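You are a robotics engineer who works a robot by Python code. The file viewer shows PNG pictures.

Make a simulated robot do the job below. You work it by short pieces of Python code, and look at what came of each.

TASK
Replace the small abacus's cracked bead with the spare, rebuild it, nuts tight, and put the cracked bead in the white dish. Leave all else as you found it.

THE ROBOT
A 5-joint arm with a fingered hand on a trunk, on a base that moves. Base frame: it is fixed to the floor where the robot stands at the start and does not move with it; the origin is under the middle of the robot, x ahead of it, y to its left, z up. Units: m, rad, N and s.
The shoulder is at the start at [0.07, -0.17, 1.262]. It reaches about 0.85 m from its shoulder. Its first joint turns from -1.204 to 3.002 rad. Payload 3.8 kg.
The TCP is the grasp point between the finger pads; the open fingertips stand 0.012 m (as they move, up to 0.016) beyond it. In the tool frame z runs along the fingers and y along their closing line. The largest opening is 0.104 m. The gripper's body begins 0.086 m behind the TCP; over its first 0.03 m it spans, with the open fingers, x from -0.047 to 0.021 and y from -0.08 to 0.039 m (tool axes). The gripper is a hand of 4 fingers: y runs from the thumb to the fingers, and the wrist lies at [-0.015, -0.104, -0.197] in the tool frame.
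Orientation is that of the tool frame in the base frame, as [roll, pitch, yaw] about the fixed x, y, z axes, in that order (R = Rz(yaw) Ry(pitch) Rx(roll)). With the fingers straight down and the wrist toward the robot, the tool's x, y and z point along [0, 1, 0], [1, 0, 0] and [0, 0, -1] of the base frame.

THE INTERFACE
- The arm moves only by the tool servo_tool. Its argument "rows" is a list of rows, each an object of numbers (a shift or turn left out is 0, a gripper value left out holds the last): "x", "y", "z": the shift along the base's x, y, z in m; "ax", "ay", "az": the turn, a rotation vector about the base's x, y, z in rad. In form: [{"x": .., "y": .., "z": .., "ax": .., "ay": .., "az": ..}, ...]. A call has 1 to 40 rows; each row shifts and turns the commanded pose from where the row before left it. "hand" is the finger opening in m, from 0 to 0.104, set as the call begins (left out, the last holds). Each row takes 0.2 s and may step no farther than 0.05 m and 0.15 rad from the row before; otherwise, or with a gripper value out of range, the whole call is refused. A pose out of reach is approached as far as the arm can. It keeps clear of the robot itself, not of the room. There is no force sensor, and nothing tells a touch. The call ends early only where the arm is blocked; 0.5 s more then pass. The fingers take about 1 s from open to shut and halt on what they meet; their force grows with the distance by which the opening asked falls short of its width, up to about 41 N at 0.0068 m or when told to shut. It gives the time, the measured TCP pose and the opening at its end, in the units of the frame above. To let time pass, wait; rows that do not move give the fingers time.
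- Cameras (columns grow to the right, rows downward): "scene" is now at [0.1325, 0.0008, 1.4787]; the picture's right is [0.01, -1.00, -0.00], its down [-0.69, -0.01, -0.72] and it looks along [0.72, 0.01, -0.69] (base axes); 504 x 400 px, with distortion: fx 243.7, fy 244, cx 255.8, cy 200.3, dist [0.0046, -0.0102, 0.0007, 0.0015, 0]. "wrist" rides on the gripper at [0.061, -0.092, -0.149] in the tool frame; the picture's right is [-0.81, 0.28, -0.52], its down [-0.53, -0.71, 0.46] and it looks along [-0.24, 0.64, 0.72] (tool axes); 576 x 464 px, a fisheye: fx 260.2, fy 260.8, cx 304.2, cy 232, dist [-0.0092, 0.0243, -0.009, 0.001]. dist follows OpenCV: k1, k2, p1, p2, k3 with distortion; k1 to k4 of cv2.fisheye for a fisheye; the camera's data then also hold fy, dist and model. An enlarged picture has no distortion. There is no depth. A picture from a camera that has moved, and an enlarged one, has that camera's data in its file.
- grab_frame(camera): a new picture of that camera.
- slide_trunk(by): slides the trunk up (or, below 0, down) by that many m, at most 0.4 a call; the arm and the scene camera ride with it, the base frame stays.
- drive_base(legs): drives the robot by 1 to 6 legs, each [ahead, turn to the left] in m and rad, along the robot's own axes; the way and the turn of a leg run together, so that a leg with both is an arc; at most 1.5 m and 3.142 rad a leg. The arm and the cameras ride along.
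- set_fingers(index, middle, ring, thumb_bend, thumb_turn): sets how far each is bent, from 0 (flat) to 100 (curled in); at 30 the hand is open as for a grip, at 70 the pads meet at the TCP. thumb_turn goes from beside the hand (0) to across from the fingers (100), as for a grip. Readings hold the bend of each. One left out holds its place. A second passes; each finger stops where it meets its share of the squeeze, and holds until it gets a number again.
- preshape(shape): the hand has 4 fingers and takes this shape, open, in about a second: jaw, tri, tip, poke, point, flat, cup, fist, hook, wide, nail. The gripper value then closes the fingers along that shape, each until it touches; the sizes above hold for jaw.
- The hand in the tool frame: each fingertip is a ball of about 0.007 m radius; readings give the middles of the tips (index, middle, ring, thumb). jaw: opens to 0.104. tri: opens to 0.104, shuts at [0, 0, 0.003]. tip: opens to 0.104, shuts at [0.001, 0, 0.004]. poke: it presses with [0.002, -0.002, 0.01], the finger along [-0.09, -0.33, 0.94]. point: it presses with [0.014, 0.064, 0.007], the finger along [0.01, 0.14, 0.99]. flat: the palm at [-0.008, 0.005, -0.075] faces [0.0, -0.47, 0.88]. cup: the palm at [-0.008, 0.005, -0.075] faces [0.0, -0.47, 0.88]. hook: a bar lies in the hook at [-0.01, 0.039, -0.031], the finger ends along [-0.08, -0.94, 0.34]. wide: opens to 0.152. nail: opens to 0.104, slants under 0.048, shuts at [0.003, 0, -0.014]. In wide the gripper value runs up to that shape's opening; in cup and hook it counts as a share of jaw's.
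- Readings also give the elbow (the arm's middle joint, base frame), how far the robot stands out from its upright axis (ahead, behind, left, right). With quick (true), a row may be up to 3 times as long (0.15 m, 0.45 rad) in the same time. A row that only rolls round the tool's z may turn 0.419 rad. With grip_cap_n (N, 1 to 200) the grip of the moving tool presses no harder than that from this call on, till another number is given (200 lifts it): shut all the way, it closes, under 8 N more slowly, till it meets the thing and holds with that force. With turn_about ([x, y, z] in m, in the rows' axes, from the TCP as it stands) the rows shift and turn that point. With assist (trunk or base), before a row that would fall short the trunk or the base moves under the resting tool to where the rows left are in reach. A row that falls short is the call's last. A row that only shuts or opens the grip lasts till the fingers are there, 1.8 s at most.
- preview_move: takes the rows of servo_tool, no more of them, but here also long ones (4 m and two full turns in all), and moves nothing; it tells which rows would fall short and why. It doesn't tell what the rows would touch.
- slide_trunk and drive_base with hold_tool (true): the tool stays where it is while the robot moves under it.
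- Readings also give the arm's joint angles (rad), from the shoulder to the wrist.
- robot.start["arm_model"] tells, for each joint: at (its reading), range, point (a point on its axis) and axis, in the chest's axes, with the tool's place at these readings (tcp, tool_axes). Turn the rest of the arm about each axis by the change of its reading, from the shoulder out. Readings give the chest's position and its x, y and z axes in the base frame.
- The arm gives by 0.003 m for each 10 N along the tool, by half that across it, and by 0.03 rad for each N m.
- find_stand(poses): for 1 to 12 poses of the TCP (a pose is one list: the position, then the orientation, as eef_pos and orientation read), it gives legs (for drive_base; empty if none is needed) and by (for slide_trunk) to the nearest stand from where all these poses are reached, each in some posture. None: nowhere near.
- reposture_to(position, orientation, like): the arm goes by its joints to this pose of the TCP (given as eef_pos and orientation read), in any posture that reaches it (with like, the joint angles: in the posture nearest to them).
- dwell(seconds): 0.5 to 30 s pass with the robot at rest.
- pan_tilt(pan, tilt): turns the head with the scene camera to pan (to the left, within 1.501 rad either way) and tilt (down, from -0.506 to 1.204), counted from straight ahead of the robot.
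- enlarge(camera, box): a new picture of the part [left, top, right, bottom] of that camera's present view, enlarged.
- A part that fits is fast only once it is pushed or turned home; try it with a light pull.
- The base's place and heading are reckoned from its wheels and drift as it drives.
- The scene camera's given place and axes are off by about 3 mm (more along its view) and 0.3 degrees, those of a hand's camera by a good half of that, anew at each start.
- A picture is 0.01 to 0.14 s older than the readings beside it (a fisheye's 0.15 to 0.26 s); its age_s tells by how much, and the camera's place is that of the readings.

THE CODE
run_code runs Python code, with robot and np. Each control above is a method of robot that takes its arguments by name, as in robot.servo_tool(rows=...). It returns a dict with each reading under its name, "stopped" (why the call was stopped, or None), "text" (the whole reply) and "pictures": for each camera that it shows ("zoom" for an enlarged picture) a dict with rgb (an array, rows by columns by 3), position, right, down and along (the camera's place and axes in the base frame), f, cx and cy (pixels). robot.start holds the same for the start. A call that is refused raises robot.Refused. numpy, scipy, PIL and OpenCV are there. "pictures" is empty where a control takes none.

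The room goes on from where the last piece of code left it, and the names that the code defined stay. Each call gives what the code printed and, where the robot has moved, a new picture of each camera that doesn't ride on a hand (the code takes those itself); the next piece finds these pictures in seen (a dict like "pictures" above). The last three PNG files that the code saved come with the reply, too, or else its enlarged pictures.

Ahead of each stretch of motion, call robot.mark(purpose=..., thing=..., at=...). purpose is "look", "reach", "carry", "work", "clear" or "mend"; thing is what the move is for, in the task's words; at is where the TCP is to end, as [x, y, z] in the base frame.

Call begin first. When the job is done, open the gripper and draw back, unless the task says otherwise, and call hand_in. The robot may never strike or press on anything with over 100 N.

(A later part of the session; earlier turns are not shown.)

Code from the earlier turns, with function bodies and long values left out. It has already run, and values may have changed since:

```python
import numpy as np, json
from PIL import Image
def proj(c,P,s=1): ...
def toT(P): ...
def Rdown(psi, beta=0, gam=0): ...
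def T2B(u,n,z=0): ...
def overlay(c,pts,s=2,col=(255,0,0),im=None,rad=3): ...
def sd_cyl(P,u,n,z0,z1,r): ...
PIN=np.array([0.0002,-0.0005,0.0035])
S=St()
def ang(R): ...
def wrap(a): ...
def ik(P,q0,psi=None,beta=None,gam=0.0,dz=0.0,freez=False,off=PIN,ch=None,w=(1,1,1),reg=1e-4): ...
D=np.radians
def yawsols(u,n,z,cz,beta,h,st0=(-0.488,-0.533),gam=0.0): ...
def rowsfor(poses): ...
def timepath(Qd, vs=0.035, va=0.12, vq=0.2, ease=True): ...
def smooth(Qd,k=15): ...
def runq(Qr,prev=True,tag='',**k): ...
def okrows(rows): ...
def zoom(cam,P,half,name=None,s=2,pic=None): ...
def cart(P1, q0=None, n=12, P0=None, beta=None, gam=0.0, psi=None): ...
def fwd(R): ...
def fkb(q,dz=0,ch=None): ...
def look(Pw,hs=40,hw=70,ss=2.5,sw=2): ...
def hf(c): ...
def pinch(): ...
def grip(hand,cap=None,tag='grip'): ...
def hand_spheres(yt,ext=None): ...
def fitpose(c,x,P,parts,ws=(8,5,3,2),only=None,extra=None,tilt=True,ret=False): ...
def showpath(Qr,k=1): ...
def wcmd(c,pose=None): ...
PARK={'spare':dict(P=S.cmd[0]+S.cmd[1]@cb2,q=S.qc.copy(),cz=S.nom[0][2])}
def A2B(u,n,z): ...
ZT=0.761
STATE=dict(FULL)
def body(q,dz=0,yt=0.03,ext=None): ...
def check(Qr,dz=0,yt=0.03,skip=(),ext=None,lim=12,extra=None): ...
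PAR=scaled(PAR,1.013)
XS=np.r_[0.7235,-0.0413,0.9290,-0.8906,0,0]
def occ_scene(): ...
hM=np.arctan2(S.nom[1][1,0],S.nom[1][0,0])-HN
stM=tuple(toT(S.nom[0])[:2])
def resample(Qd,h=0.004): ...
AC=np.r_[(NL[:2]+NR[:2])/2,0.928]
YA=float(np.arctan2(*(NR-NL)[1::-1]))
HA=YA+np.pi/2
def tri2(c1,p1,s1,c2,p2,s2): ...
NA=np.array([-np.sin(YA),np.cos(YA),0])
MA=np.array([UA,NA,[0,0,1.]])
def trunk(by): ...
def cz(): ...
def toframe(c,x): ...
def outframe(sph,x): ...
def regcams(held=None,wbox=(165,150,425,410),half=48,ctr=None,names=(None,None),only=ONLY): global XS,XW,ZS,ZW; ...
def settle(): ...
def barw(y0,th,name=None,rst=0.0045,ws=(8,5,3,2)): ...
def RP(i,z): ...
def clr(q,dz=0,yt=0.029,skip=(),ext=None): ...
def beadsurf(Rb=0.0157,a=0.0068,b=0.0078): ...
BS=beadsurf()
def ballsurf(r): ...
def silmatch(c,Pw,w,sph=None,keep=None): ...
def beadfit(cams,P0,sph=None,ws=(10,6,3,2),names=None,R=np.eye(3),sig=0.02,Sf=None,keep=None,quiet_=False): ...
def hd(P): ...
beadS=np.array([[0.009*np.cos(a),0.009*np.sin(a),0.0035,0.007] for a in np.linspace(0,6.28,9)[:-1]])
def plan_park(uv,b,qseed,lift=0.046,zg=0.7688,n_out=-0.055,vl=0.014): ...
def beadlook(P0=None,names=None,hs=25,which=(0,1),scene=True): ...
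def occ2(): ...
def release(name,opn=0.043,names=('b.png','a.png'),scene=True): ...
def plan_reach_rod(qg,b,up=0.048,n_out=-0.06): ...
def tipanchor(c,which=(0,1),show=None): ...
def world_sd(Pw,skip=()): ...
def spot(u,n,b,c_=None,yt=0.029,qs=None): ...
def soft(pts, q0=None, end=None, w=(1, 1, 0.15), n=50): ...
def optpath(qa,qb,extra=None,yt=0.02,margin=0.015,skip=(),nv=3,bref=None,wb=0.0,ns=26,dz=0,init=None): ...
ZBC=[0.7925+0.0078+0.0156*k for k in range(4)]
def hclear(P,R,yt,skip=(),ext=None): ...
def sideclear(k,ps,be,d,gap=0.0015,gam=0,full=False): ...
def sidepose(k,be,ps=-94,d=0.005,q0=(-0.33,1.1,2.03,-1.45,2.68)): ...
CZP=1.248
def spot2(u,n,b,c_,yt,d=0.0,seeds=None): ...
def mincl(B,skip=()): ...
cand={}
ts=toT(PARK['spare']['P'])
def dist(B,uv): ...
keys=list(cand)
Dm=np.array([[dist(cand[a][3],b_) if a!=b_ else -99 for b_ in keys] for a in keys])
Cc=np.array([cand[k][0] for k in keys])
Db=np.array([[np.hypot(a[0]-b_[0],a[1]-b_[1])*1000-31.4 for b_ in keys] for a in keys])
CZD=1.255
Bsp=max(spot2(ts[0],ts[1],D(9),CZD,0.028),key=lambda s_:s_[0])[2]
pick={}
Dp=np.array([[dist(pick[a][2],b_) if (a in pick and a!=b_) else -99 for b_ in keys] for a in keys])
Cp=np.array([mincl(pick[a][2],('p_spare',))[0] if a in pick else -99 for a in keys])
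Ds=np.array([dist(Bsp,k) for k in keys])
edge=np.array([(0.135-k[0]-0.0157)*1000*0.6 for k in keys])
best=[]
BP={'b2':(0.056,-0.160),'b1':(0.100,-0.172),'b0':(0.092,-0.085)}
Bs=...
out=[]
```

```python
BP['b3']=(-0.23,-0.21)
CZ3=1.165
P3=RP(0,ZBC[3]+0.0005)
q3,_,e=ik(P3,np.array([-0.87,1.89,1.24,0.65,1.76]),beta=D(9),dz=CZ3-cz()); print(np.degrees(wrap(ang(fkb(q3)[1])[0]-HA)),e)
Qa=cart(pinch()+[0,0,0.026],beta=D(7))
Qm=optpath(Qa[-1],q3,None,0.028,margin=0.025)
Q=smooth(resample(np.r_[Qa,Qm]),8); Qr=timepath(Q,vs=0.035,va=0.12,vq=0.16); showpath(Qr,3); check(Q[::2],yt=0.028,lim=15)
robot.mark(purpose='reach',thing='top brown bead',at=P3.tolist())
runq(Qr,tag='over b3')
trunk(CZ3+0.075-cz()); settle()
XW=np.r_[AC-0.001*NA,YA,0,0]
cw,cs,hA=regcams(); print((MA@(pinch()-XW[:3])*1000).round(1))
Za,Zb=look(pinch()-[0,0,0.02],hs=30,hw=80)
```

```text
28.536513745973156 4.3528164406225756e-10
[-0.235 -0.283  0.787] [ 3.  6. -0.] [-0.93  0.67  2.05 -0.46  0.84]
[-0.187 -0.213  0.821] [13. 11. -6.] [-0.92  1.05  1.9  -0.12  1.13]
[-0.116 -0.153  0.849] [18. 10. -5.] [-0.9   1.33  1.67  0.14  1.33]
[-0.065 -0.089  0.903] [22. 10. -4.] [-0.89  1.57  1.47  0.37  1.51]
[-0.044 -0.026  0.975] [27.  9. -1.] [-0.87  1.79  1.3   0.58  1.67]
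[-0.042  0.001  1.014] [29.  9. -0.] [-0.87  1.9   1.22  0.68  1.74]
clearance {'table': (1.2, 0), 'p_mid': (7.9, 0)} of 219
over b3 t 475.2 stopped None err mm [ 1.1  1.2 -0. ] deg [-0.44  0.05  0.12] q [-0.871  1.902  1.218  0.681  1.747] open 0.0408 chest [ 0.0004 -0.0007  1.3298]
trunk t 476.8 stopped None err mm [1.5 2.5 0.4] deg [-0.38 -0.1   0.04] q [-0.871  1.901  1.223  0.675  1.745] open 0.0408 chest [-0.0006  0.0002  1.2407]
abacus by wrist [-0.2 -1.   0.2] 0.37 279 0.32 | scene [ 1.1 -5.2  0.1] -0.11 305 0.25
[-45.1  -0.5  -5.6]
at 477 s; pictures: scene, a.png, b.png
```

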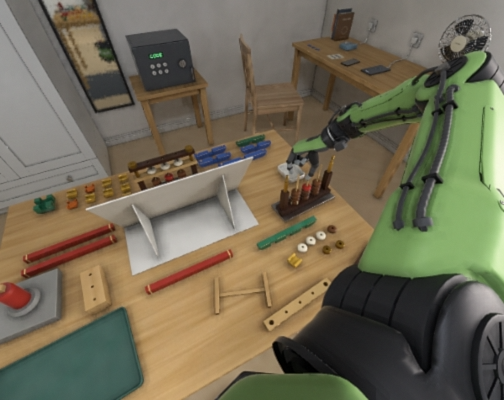

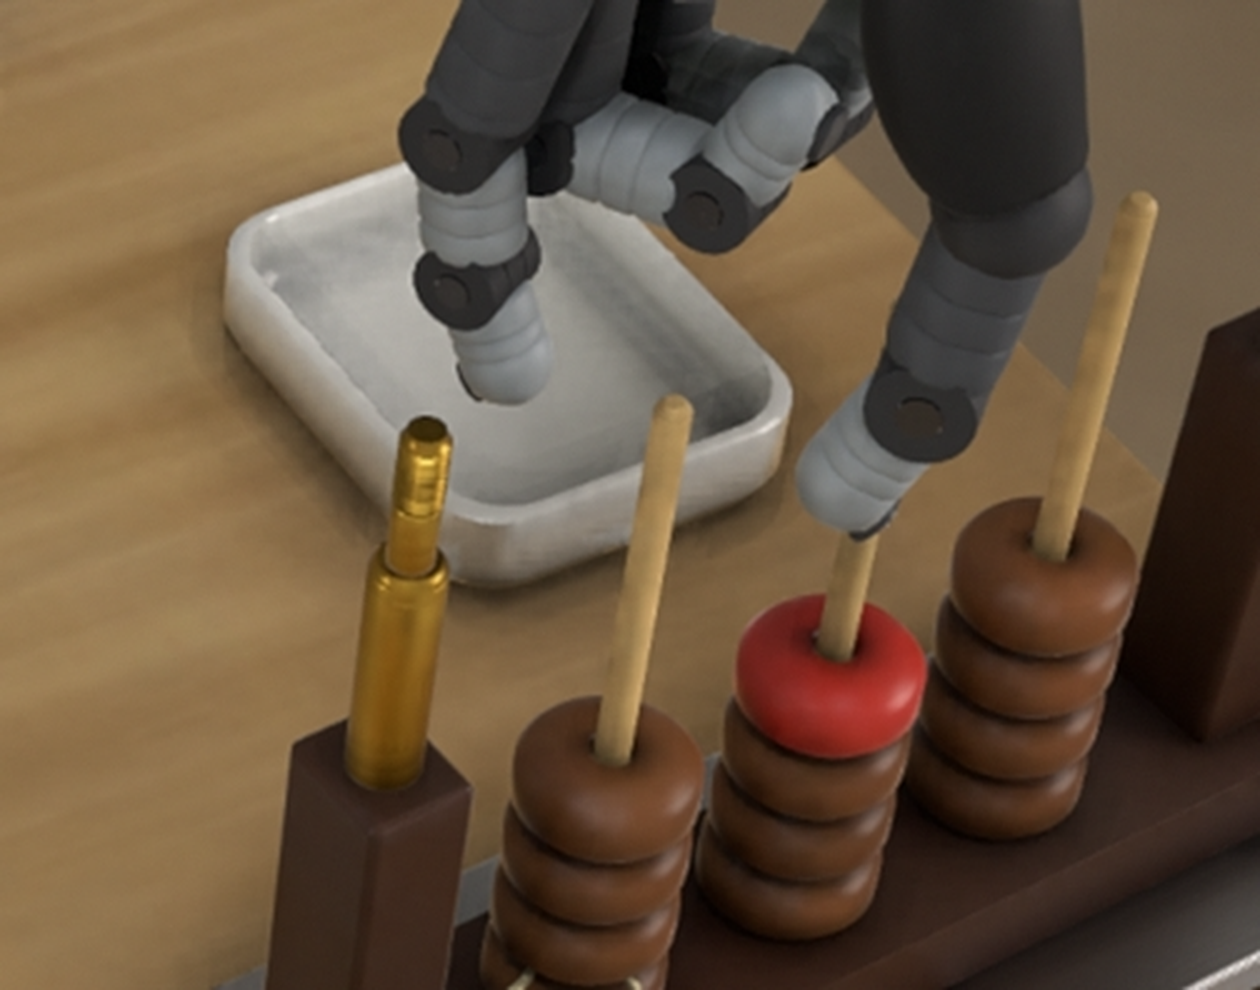

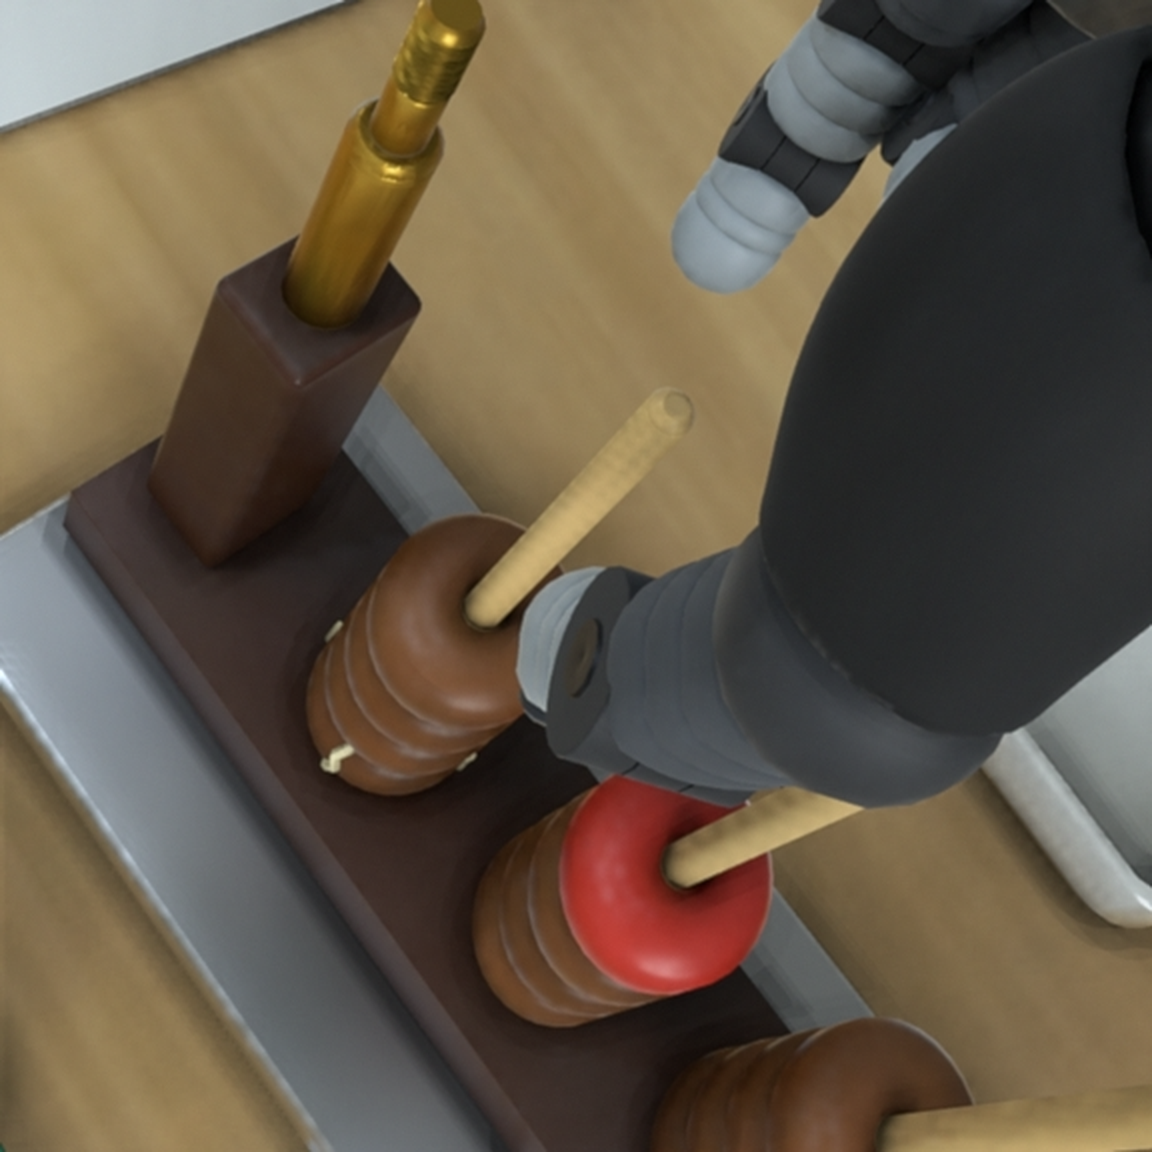

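```python
Ptop,g=tri2(tipanchor(Za),(674,400),2.5,wcmd(Zb),(676,408),2); print((MA@(Ptop-AC)*1000).round(1),round(g*1000,2),hd(Ptop))
ROD0=Ptop.copy()
trunk(CZ3-cz()); settle()
P=beadlook(names=('b.png','a.png')); print((MA@(P-AC)*1000).round(1))
```

```text
anchor mrad [4.2  3.19] spacing -0.52 52 0.25
[-45.6  -1.1  -1.7] 0.4 [-0.1  0.5  3.7]
trunk t 478.8 stopped None err mm [1.4 0.9 0.2] deg [-0.38 -0.1   0.04] q [-0.871  1.901  1.222  0.677  1.745] open 0.0408 chest [-0.      0.0004  1.1657]
anchor mrad [5.33 2.68] spacing -0.73 62 0.33
bead fit [48, 60] 0.09
bead from pinch (right,along,up) [-0.5  1.1 -4.3]
[-46.3  -0.7 -84.7]
at 479 s; pictures: scene, b.png, a.png
```

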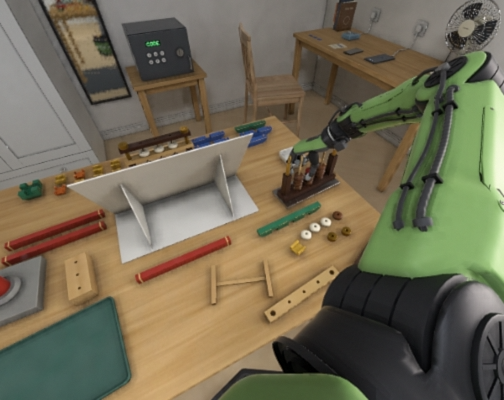

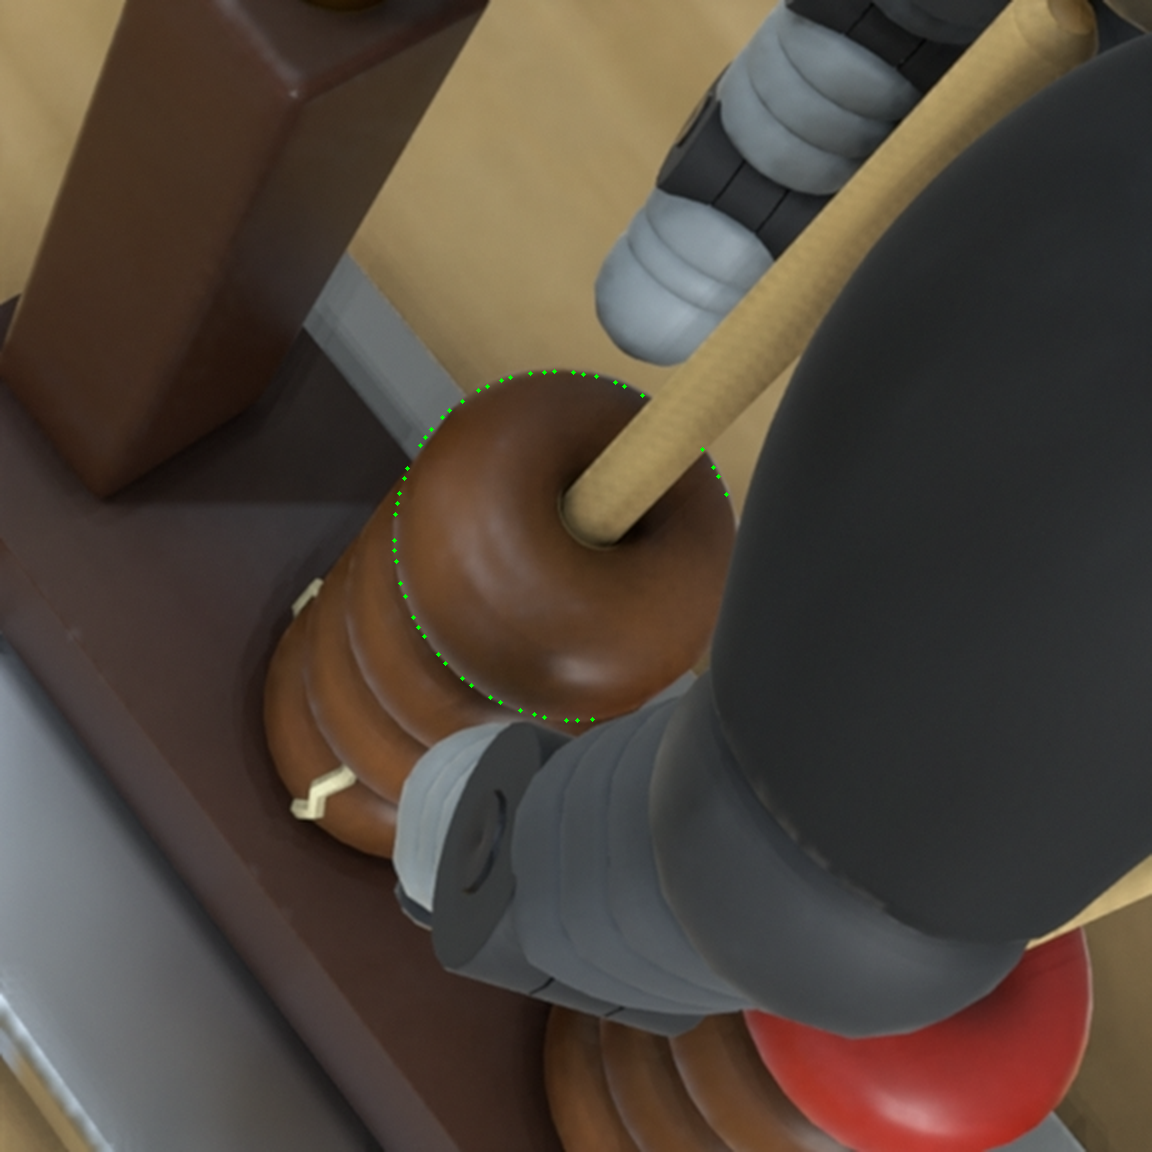

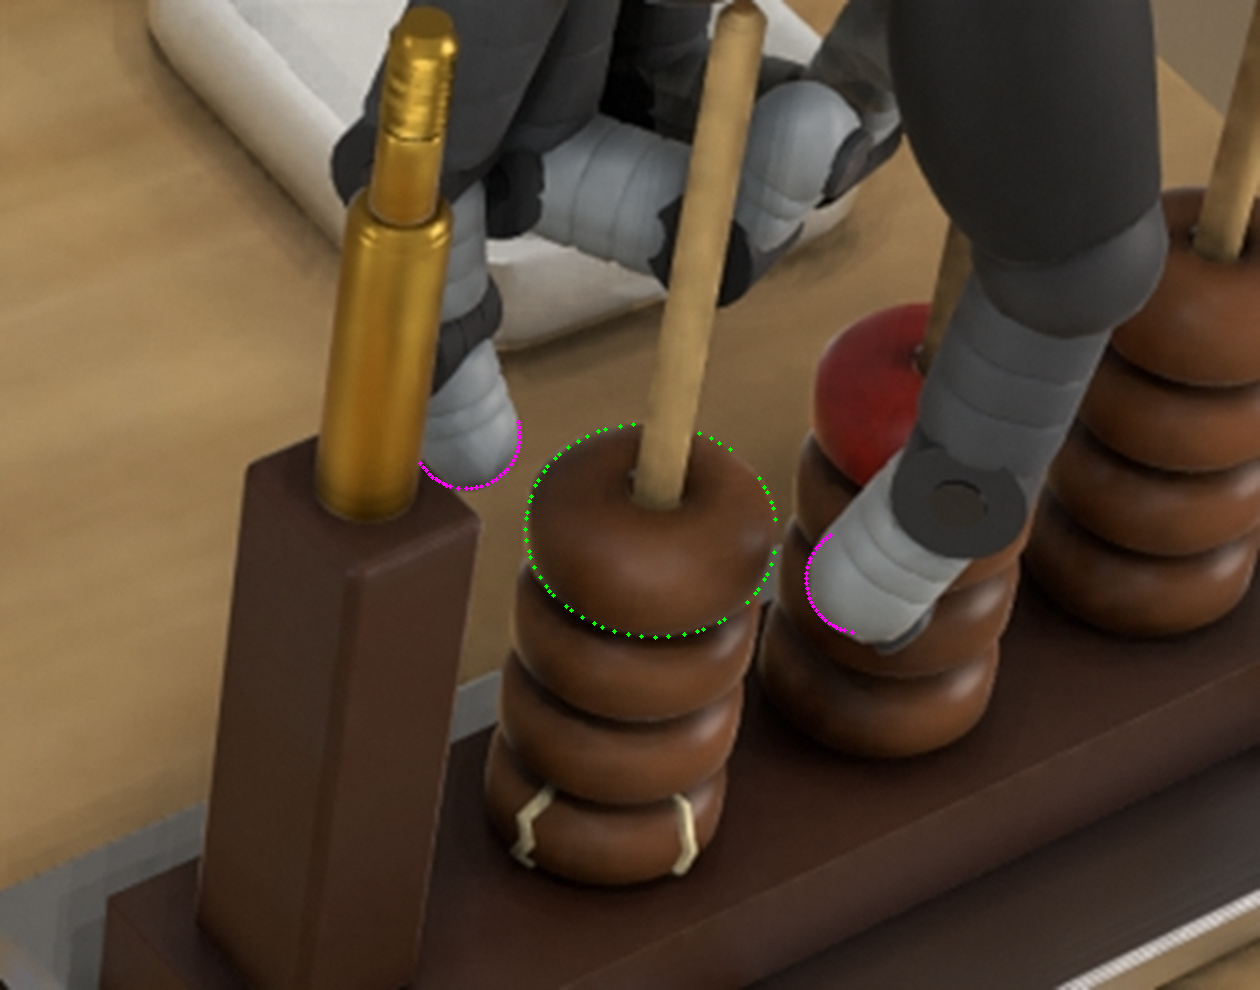

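```python
Zs=tipanchor(zoom('scene',P-[0,0,0.015],28)); Zw=wcmd(zoom('wrist',P-[0,0,0.015],65))
def stackz(c,P,zs):
    out=[]
    for z in zs:
        Q_=np.r_[P[:2],z]
        for w in (5,3,2):
            a=(proj(c,Q_-[0,0,0.001])-proj(c,Q_))[0]; sc=np.linalg.norm(a); a/=sc
            i,m,n=silmatch(c,Q_+BS,w,keep=lambda n:n@a>0.7); dz=np.median(((m-proj(c,Q_+BS[i]))*n).sum(1)/(n@a))/sc; Q_[2]-=dz/1000
        out.append(Q_[2])
    return np.array(out)
zs=stackz(Zs,P,P[2]-0.0146*np.arange(4)); print(zs.round(4),np.diff(zs).round(4))
Za=zoom('scene',ROD0,16,'a.png',2.5); Zb=zoom('wrist',ROD0,45,'b.png',2)
Sp=hand_spheres(0.028); X=S.cmd[0]+Sp[:,:3]@S.cmd[1].T
for dn in (0,0.002,0.004): print(dn,round(float((sd_cyl(X-[0,0,dn],ROD0[0],ROD0[1],0.8,ROD0[2],0.0028)-Sp[:,3]).min()*1000),1))
```

```text
anchor mrad [5.16 2.73] spacing -0.76 62 0.26
[0.8435 0.8285 0.8135 0.7985] [-0.015 -0.015 -0.015]
0 3.9
0.002 3.9
0.004 3.1
at 479 s; pictures: a.png, b.png
```

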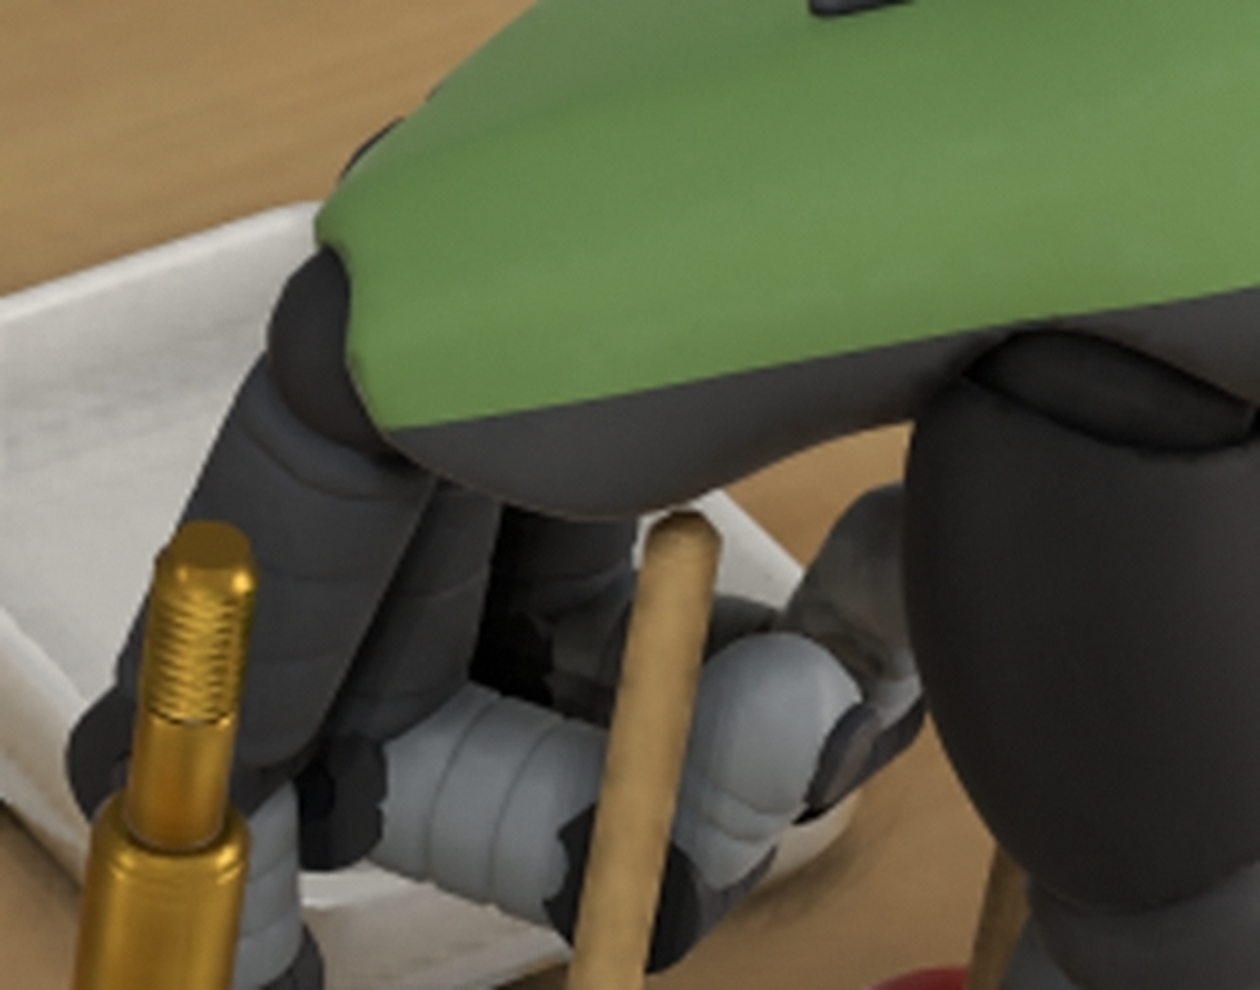

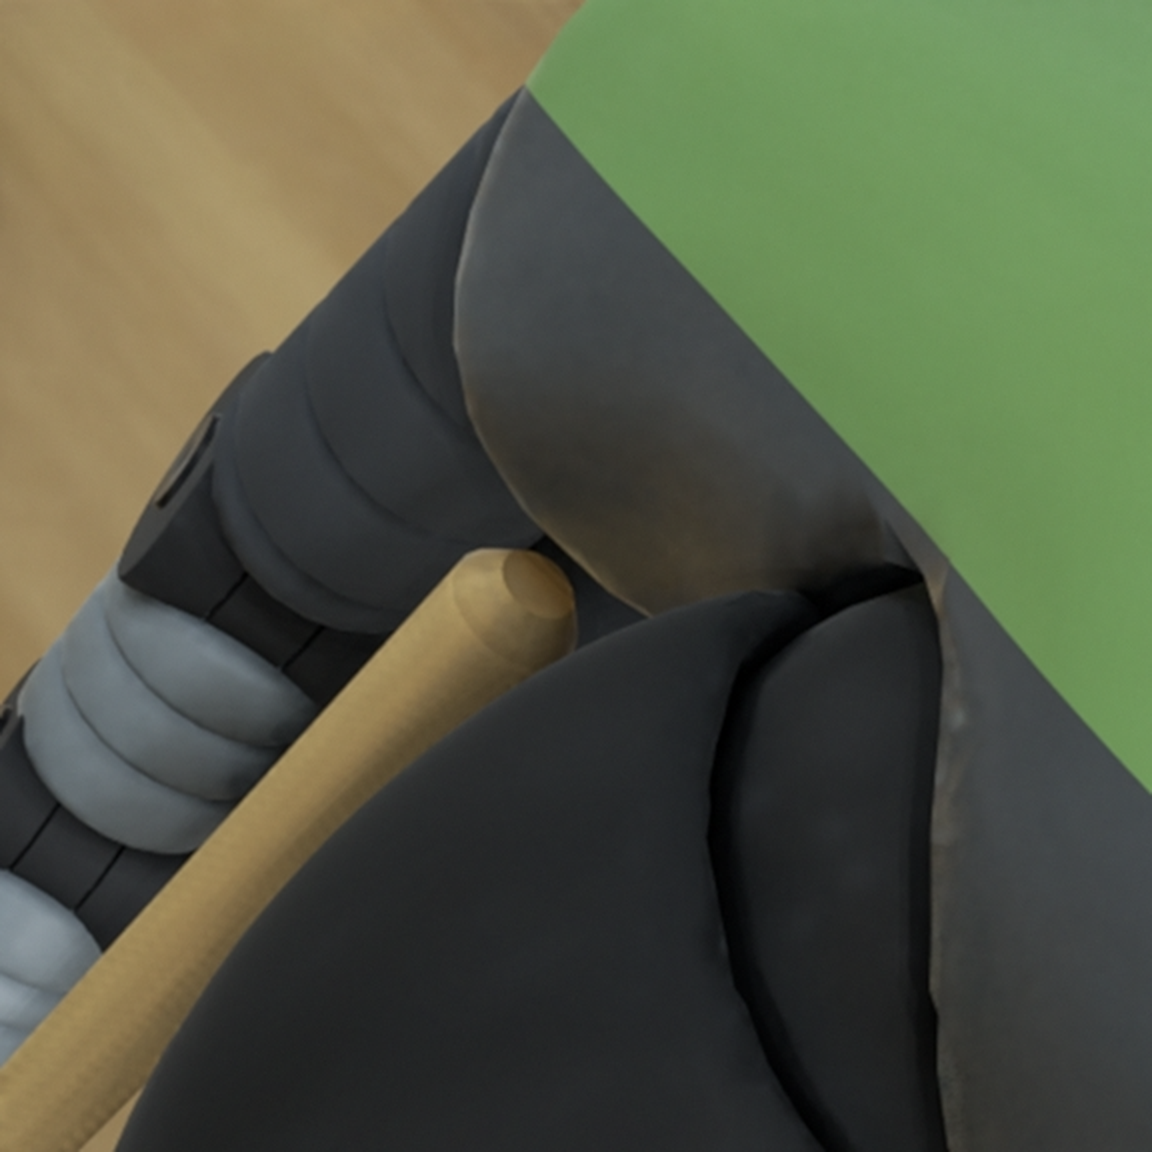

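```python
ZBC=[0.7985,0.8135,0.8285,0.8435]
Pn=np.r_[P[:2],ZBC[3]+0.0014]
q3,_,e=ik(Pn,S.qc,beta=D(11)); print(np.degrees(wrap(ang(fkb(q3)[1])[0]-HA)),clr(q3,yt=0.027,skip=('stack0',)))
runq([q3],tag='lower'); grip(0.0,5); settle()
P=beadlook(); print((MA@(P-AC)*1000).round(1))
Za=zoom('scene',ROD0-[0,0,0.04],30,'a.png',2.5); Zb=zoom('wrist',ROD0-[0,0,0.03],80,'b.png',2)
```

```text
23.672795674279257 {'rod1': 4.3, 'rod0': 5.1, 'stack1': 17.6}
lower t 479.8 stopped None err mm [ 1.7  1.  -1.7] deg [ 0.05 -0.22 -0.27] q [-0.862  1.88   1.243  0.63   1.817] open 0.0408 chest [0.0005 0.0001 1.1657]
grip t 481.3 stopped None err mm [ 1.8  1.1 -1.5] deg [-0.05 -0.3  -0.14] q [-0.862  1.88   1.243  0.63   1.815] open 0.0279 chest [0.0004 0.0003 1.1657]
[[-0.0001, 0.0187, 0.004], [0.0006, -0.0226, 0.0026]] [60.0, 96.0, 98.0, 59.0, 100.0]
anchor mrad [3.54 3.56] spacing 0.86 56 0.42
bead fit [31, 38] 0.14
bead from pinch (right,along,up) [ 0.2 -1.9  0.3]
[-45.3  -2.4 -82.8]
at 482 s; pictures: scene, a.png, b.png
```

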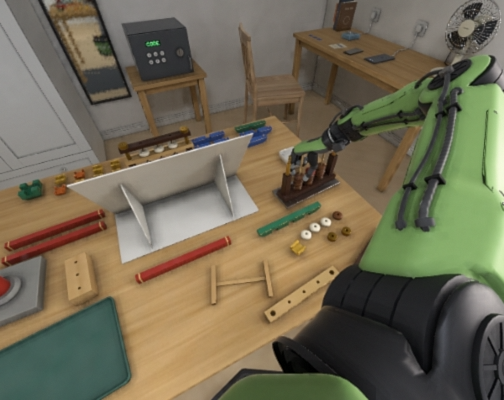

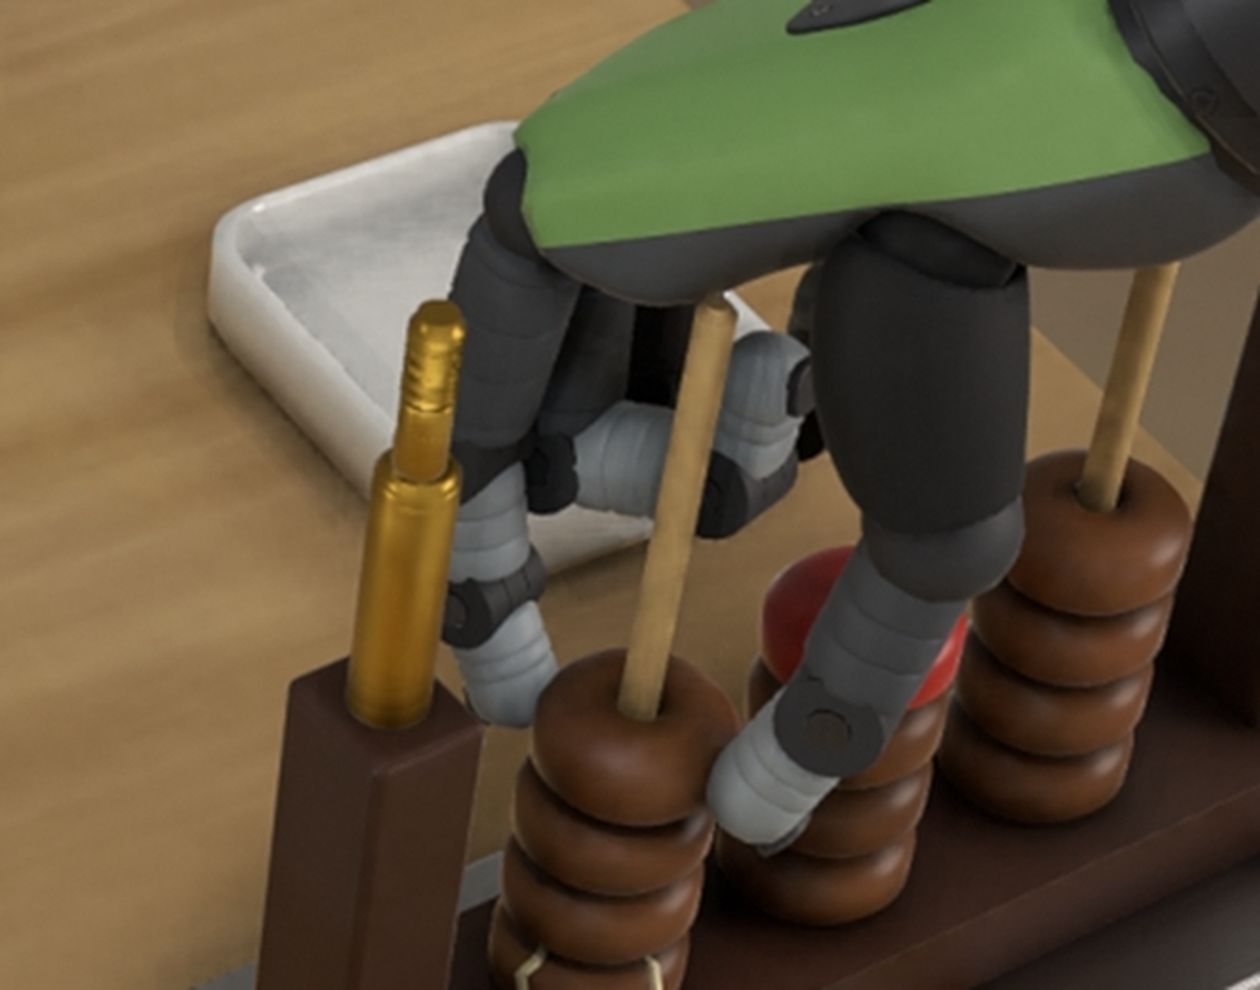

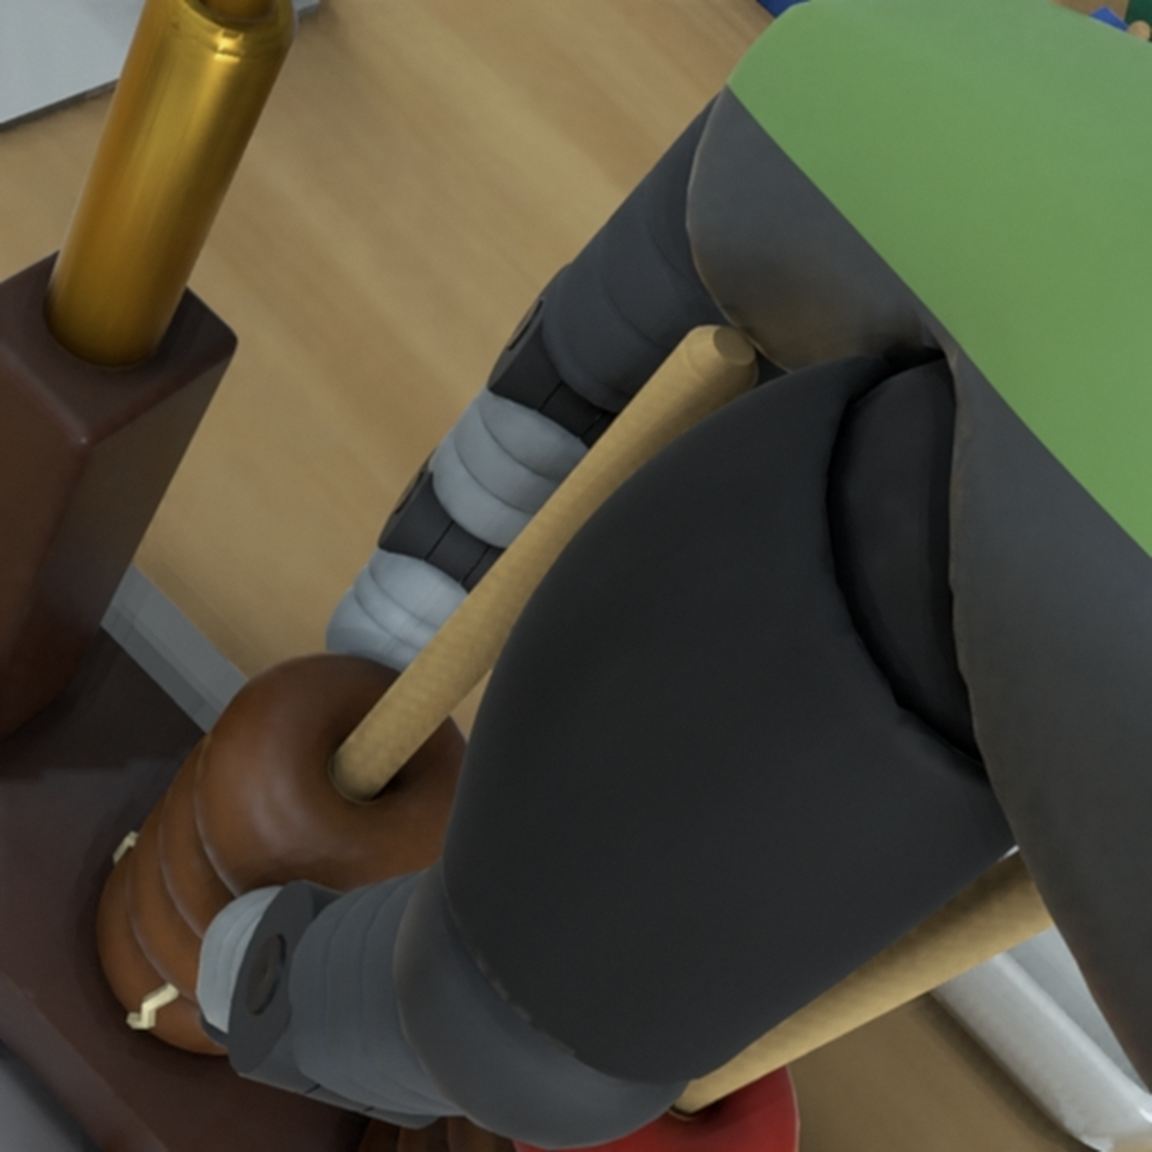

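```python
def rodtop(i=0,name=None,P0=None):
    # height of a rod's top, by the scene camera registered on posts, studs and plate
    global XS
    Z=zoom('scene',A2B(0,0,-0.06),42); oc=occ_scene()
    x=fitpose(Z,XS[:4],PAR,STATE,(6,3,2),only=('studL','studR','postL','postR','plate'),extra=oc,tilt=False); XS=np.r_[x,0,0]
    c=toframe(Z,x)
    if name:
        im=overlay(c,[[(k-1)*PAR['ur'],0,-0.0017] for k in range(3)],2.5,(255,0,0),rad=2); Image.fromarray(im).save(name)
    print('abacus by scene',(MA@(x[:3]-AC)*1000).round(1),np.degrees(x[3]-YA).round(2)); return c
robot.mark(purpose='carry',thing='top brown bead',at=T2B(*BP['b3'],0.769).tolist())
trunk(0.03); STATE['n0']=3
c=rodtop(0,'a.png')
```

```text
trunk t 482.9 stopped None err mm [ 2.5 -0.7 -2.7] deg [ 0.   -0.19 -0.14] q [-0.862  1.88   1.241  0.634  1.815] open 0.0289 chest [0.0002 0.0007 1.1958]
abacus by scene [ 1.5 -5.  -0.2] -0.2
at 483 s; pictures: scene, a.png
```

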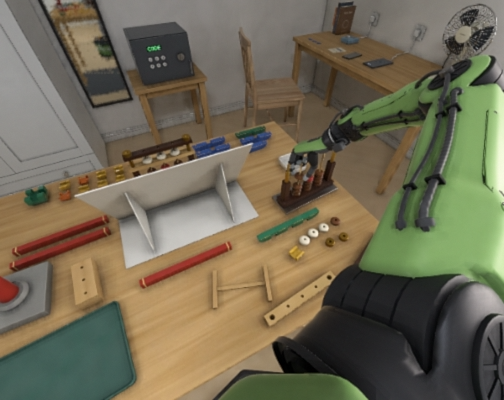

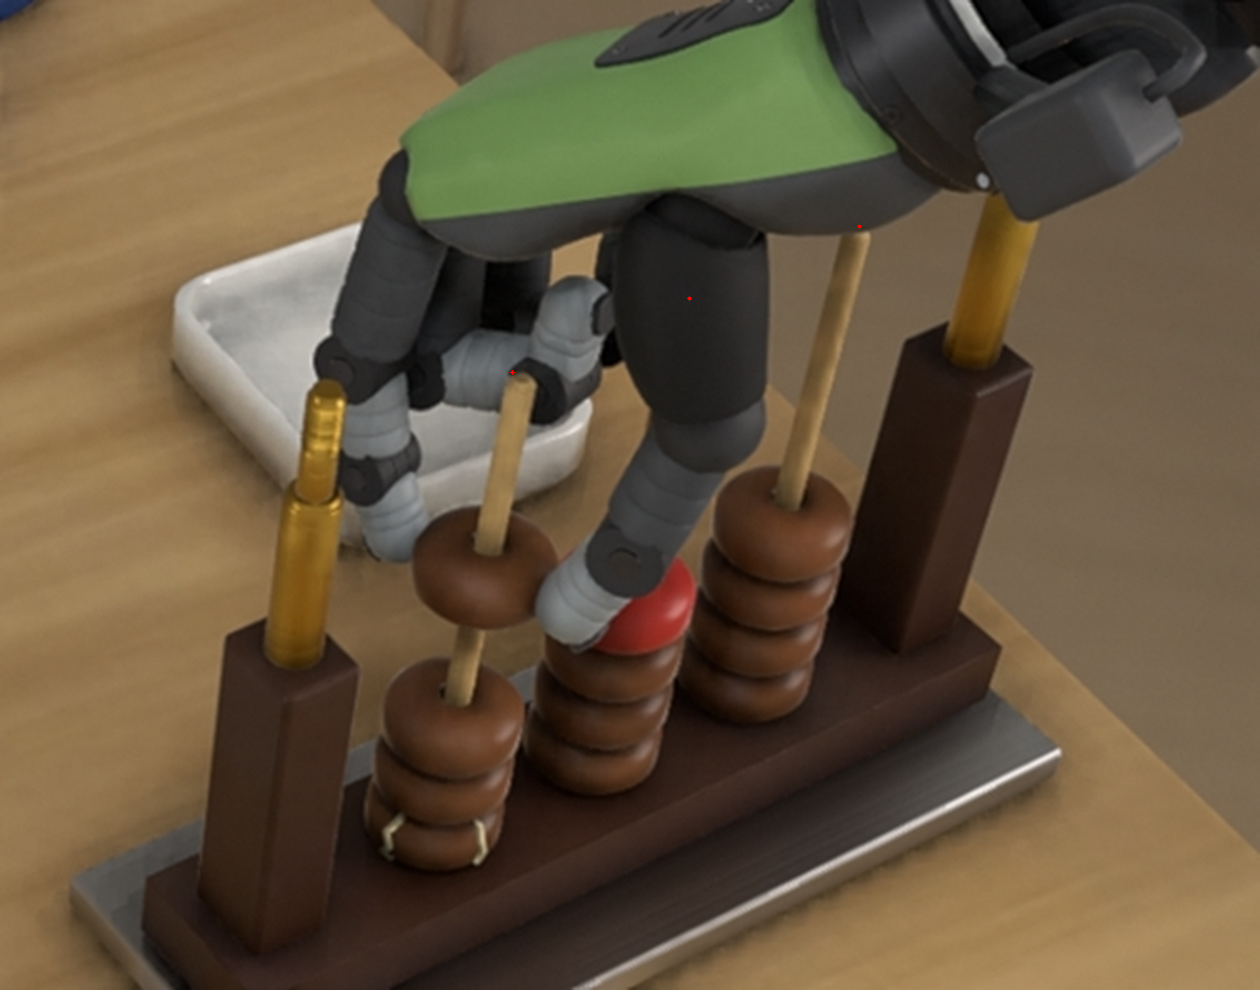

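```python
trunk(1.262-cz())
b=ang(S.cmd[1])[1]
sp=spot2(*BP['b3'],b,cz(),0.028); print([(p,q.round(2),mincl(B)) for p,q,B in sp])
Pg=T2B(*BP['b3'],0.7682); qg,_,e=ik(Pg,sp[0][1],beta=b)
Qb=soft([Pg+[0,0,0.026]],q0=qg,w=(0.1,0.3,0.2),n=10)[::-1]; showpath(Qb,5)
Qm=optpath(S.qc,Qb[0],beadS,0.02,margin=0.025,bref=b,wb=0.05)
Q=smooth(resample(np.r_[Qm,Qb]),8); Qr=timepath(Q,vs=0.03,va=0.11,vq=0.15); showpath(Qr,3); check(Q[::2],yt=0.02,extra=beadS,lim=15); print(okrows(rowsfor([fkb(q) for q in Qr]))[0])
c=rodtop(0,'a.png')
```

```text
trunk t 484.2 stopped None err mm [ 1.9  0.4 -2.9] deg [-0.05 -0.17 -0.19] q [-0.862  1.88   1.244  0.628  1.815] open 0.0293 chest [0.0022 0.0006 1.2637]
[(-14, array([-0.81,  0.81,  2.17, -0.74,  1.25]), (10.6, 'ob1'))]
[-0.23  -0.21   0.794] [-13.  11.   1.] [-0.86  0.96  2.26 -0.8   1.39]
[-0.23  -0.21   0.781] [-13.  11.   0.] [-0.83  0.88  2.21 -0.77  1.31]
[-0.23  -0.21   0.768] [-13.  11.  -0.] [-0.81  0.81  2.17 -0.74  1.25]
[-0.23  -0.21   0.768] [-13.  11.  -0.] [-0.81  0.81  2.17 -0.74  1.25]
[-0.043 -0.005  0.947] [24. 14. -1.] [-0.84  1.85  1.22  0.71  1.82]
[-0.062 -0.053  0.934] [19. 29. -7.] [-0.76  1.63  1.22  0.87  1.85]
[-0.108 -0.088  0.871] [11. 34. -5.] [-0.8   1.49  1.43  0.61  1.86]
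[-0.166 -0.122  0.825] [ 1. 33. -1.] [-0.85  1.37  1.71  0.21  1.85]
[-0.218 -0.137  0.819] [-7. 29. -1.] [-0.84  1.25  1.98 -0.21  1.8 ]
[-0.235 -0.173  0.811] [-13.  18.  -1.] [-0.83  1.06  2.2  -0.64  1.56]
[-0.23  -0.21   0.768] [-13.  11.  -0.] [-0.81  0.81  2.17 -0.74  1.25]
[-0.23  -0.21   0.768] [-13.  11.  -0.] [-0.81  0.81  2.17 -0.74  1.25]
clearance {'rod0': (10.3, 0), 'ob1': (11.3, 257), 'table': (-0.9, 257)} of 258
True
abacus by scene [ 1.2 -5.1 -0.1] -0.16
at 484 s; pictures: scene, a.png
```

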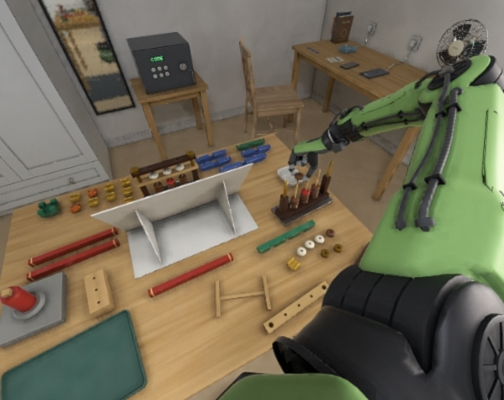

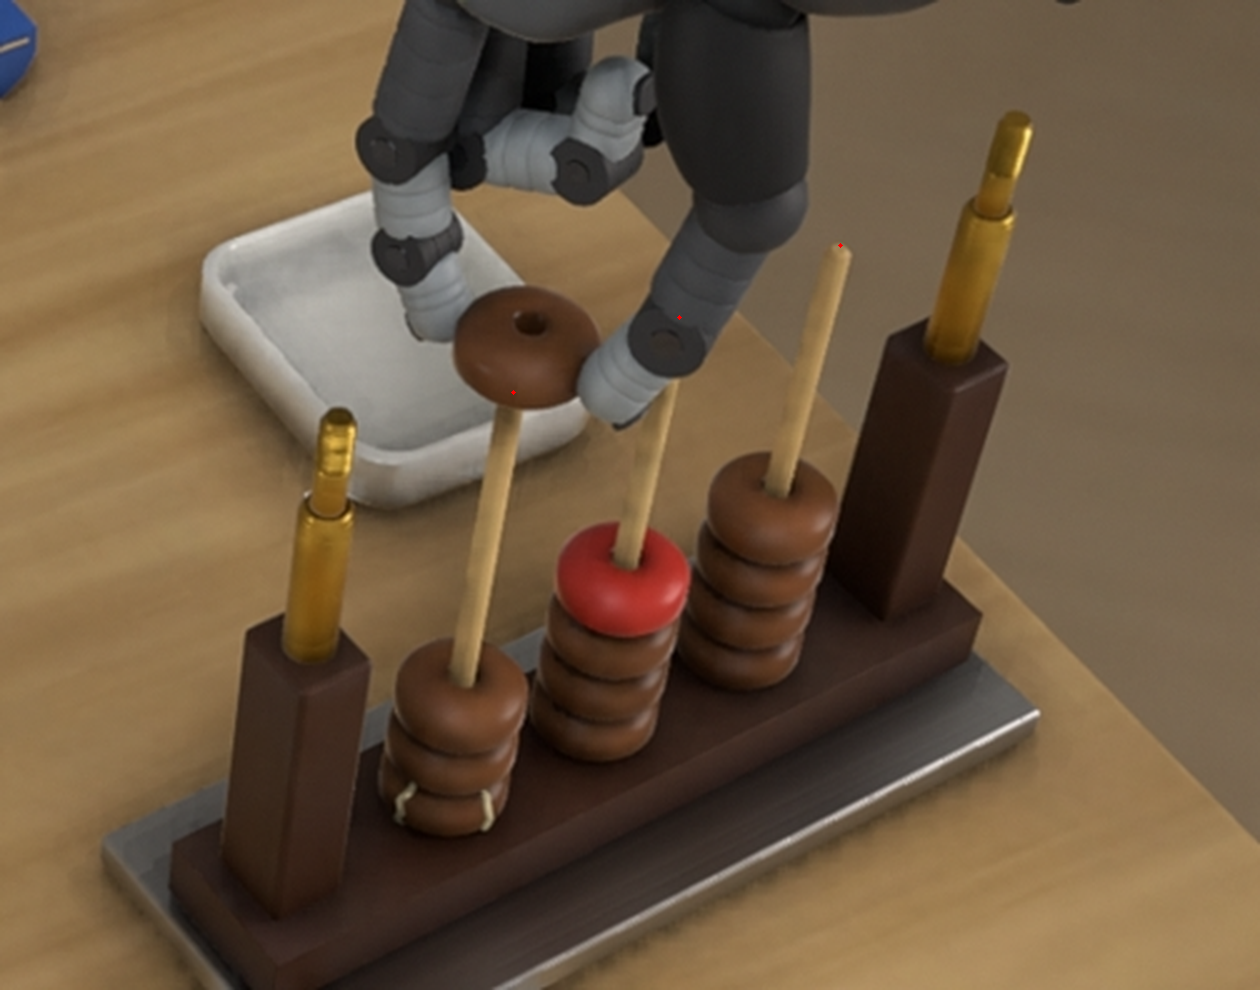

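```python
runq(Qr,tag='park b3')
release('b3',0.040)
ROD=np.r_[ROD0[:2],0]
def RB(k): return np.r_[ROD0[:2],ZBC[k]]
def cyls(P,parts):
    c={}
    for s,k in ((-1,'L'),(1,'R')):
        c['stud'+k]=(s*P['us'],P['zm1']-P['tm'],-P['tt'],P['rs'])
        if 'nut'+k in parts: c['nut'+k]=(s*P['us'],0,P['hn'],P['rn'])
    for i in range(3):
        u=(i-1)*P['ur']; c[f'rod{i}']=(u,P['zb'],-0.0025,P['rr'])
        nb=parts.get(f'n{i}',4)
        if nb: c[f'stack{i}']=(u,P['zb'],P['zb']+0.015*nb,0.0157)
        if f'w{i}' in parts: c[f'white{i}']=(u,P['zm1'],P['zm1']+0.015,0.0157)
    return c
XA=np.r_[AC-0.001*NA,YA]
def sidepose(k,be=50,ps=-94,d=0.0055,q0=(-0.36,1.15,2.03,-1.39,2.73),off=(0,0,0)):
    R=Rdown(HA+D(ps),D(be)); P=RB(k)-d*fwd(R)+np.array(off)
    return ik(P,np.array(q0),psi=HA+D(ps),beta=D(be),freez=True,dz=-0.1)+(P,R)
qs,ds,e,Ps,Rs=sidepose(2); print(qs,cz()+ds,e,clr(qs,ds,0.0226,skip=('stack0','base')))
# pre-pose 18 mm further out, same trunk height
def back_off(qs,ds,dist=0.018,n=8):
    p_,R_=fkb(qs,ds); P=p_+R_@PIN; out=[qs]; a=ang(R_)
    for t in np.linspace(0,1,n+1)[1:]: out.append(ik(P-dist*t*fwd(R_),out[-1],psi=a[0],dz=ds)[0])
    return np.array(out)
Qo=back_off(qs,ds); showpath(Qo,4)
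for d_ in np.linspace(0,ds,5): print(round(d_,3),clr(Qo[-1],d_,0.0226))
```

```text
park b3 t 488.4 stopped None err mm [1.7 0.4 0.1] deg [-0.24 -0.15  0.09] q [-0.81   0.813  2.168 -0.742  1.248] open 0.0292 chest [-0.0003  0.0005  1.2626]
grip t 489.6 stopped None err mm [ 1.6  0.7 -0.1] deg [-0.24 -0.15  0.09] q [-0.81   0.812  2.168 -0.742  1.246] open 0.0404 chest [-0.0001  0.0007  1.2625]
[[-0.0003, 0.0243, 0.003], [0.0, -0.0277, 0.0021]] [57.0, 99.0, 100.0, 52.0, 100.0]
anchor mrad [4.3  0.84] spacing -0.93 62 0.34
bead fit [40, 49] 0.1
bead from pinch (right,along,up) [ 0.9 -2.3  1.5]
[-0.3551  1.1518  2.027  -1.3875  2.734 ] 1.1410496421482301 5.014133552805333e-11 {'stack1': -1.0, 'postL': -0.6, 'rod1': 11.9}
[-0.043 -0.004  0.949] [-94.  50.  -0.] [-0.36  1.15  2.03 -1.39  2.73]
[-0.044 -0.013  0.949] [-94.  50.  -0.] [-0.42  1.2   2.05 -1.39  2.81]
[-0.044 -0.022  0.949] [-94.  51.  -0.] [-0.48  1.26  2.08 -1.39  2.9 ]
[-0.044 -0.022  0.949] [-94.  51.  -0.] [-0.48  1.26  2.08 -1.39  2.9 ]
0.0 {'pin-1': 20.5, 'rod0': 30.8, 'rod1': 33.0}
-0.03 {'studL': 18.8, 'pin-1': 19.6, 'rod0': 22.4}
-0.06 {'postL': 17.1, 'studL': 18.6, 'rod0': 22.4}
-0.091 {'postL': 10.0, 'stack1': 13.9, 'studL': 20.8}
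-0.121 {'stack0': 9.5, 'postL': 10.0, 'stack1': 12.1}
at 490 s; pictures: scene, b.png, a.png
```

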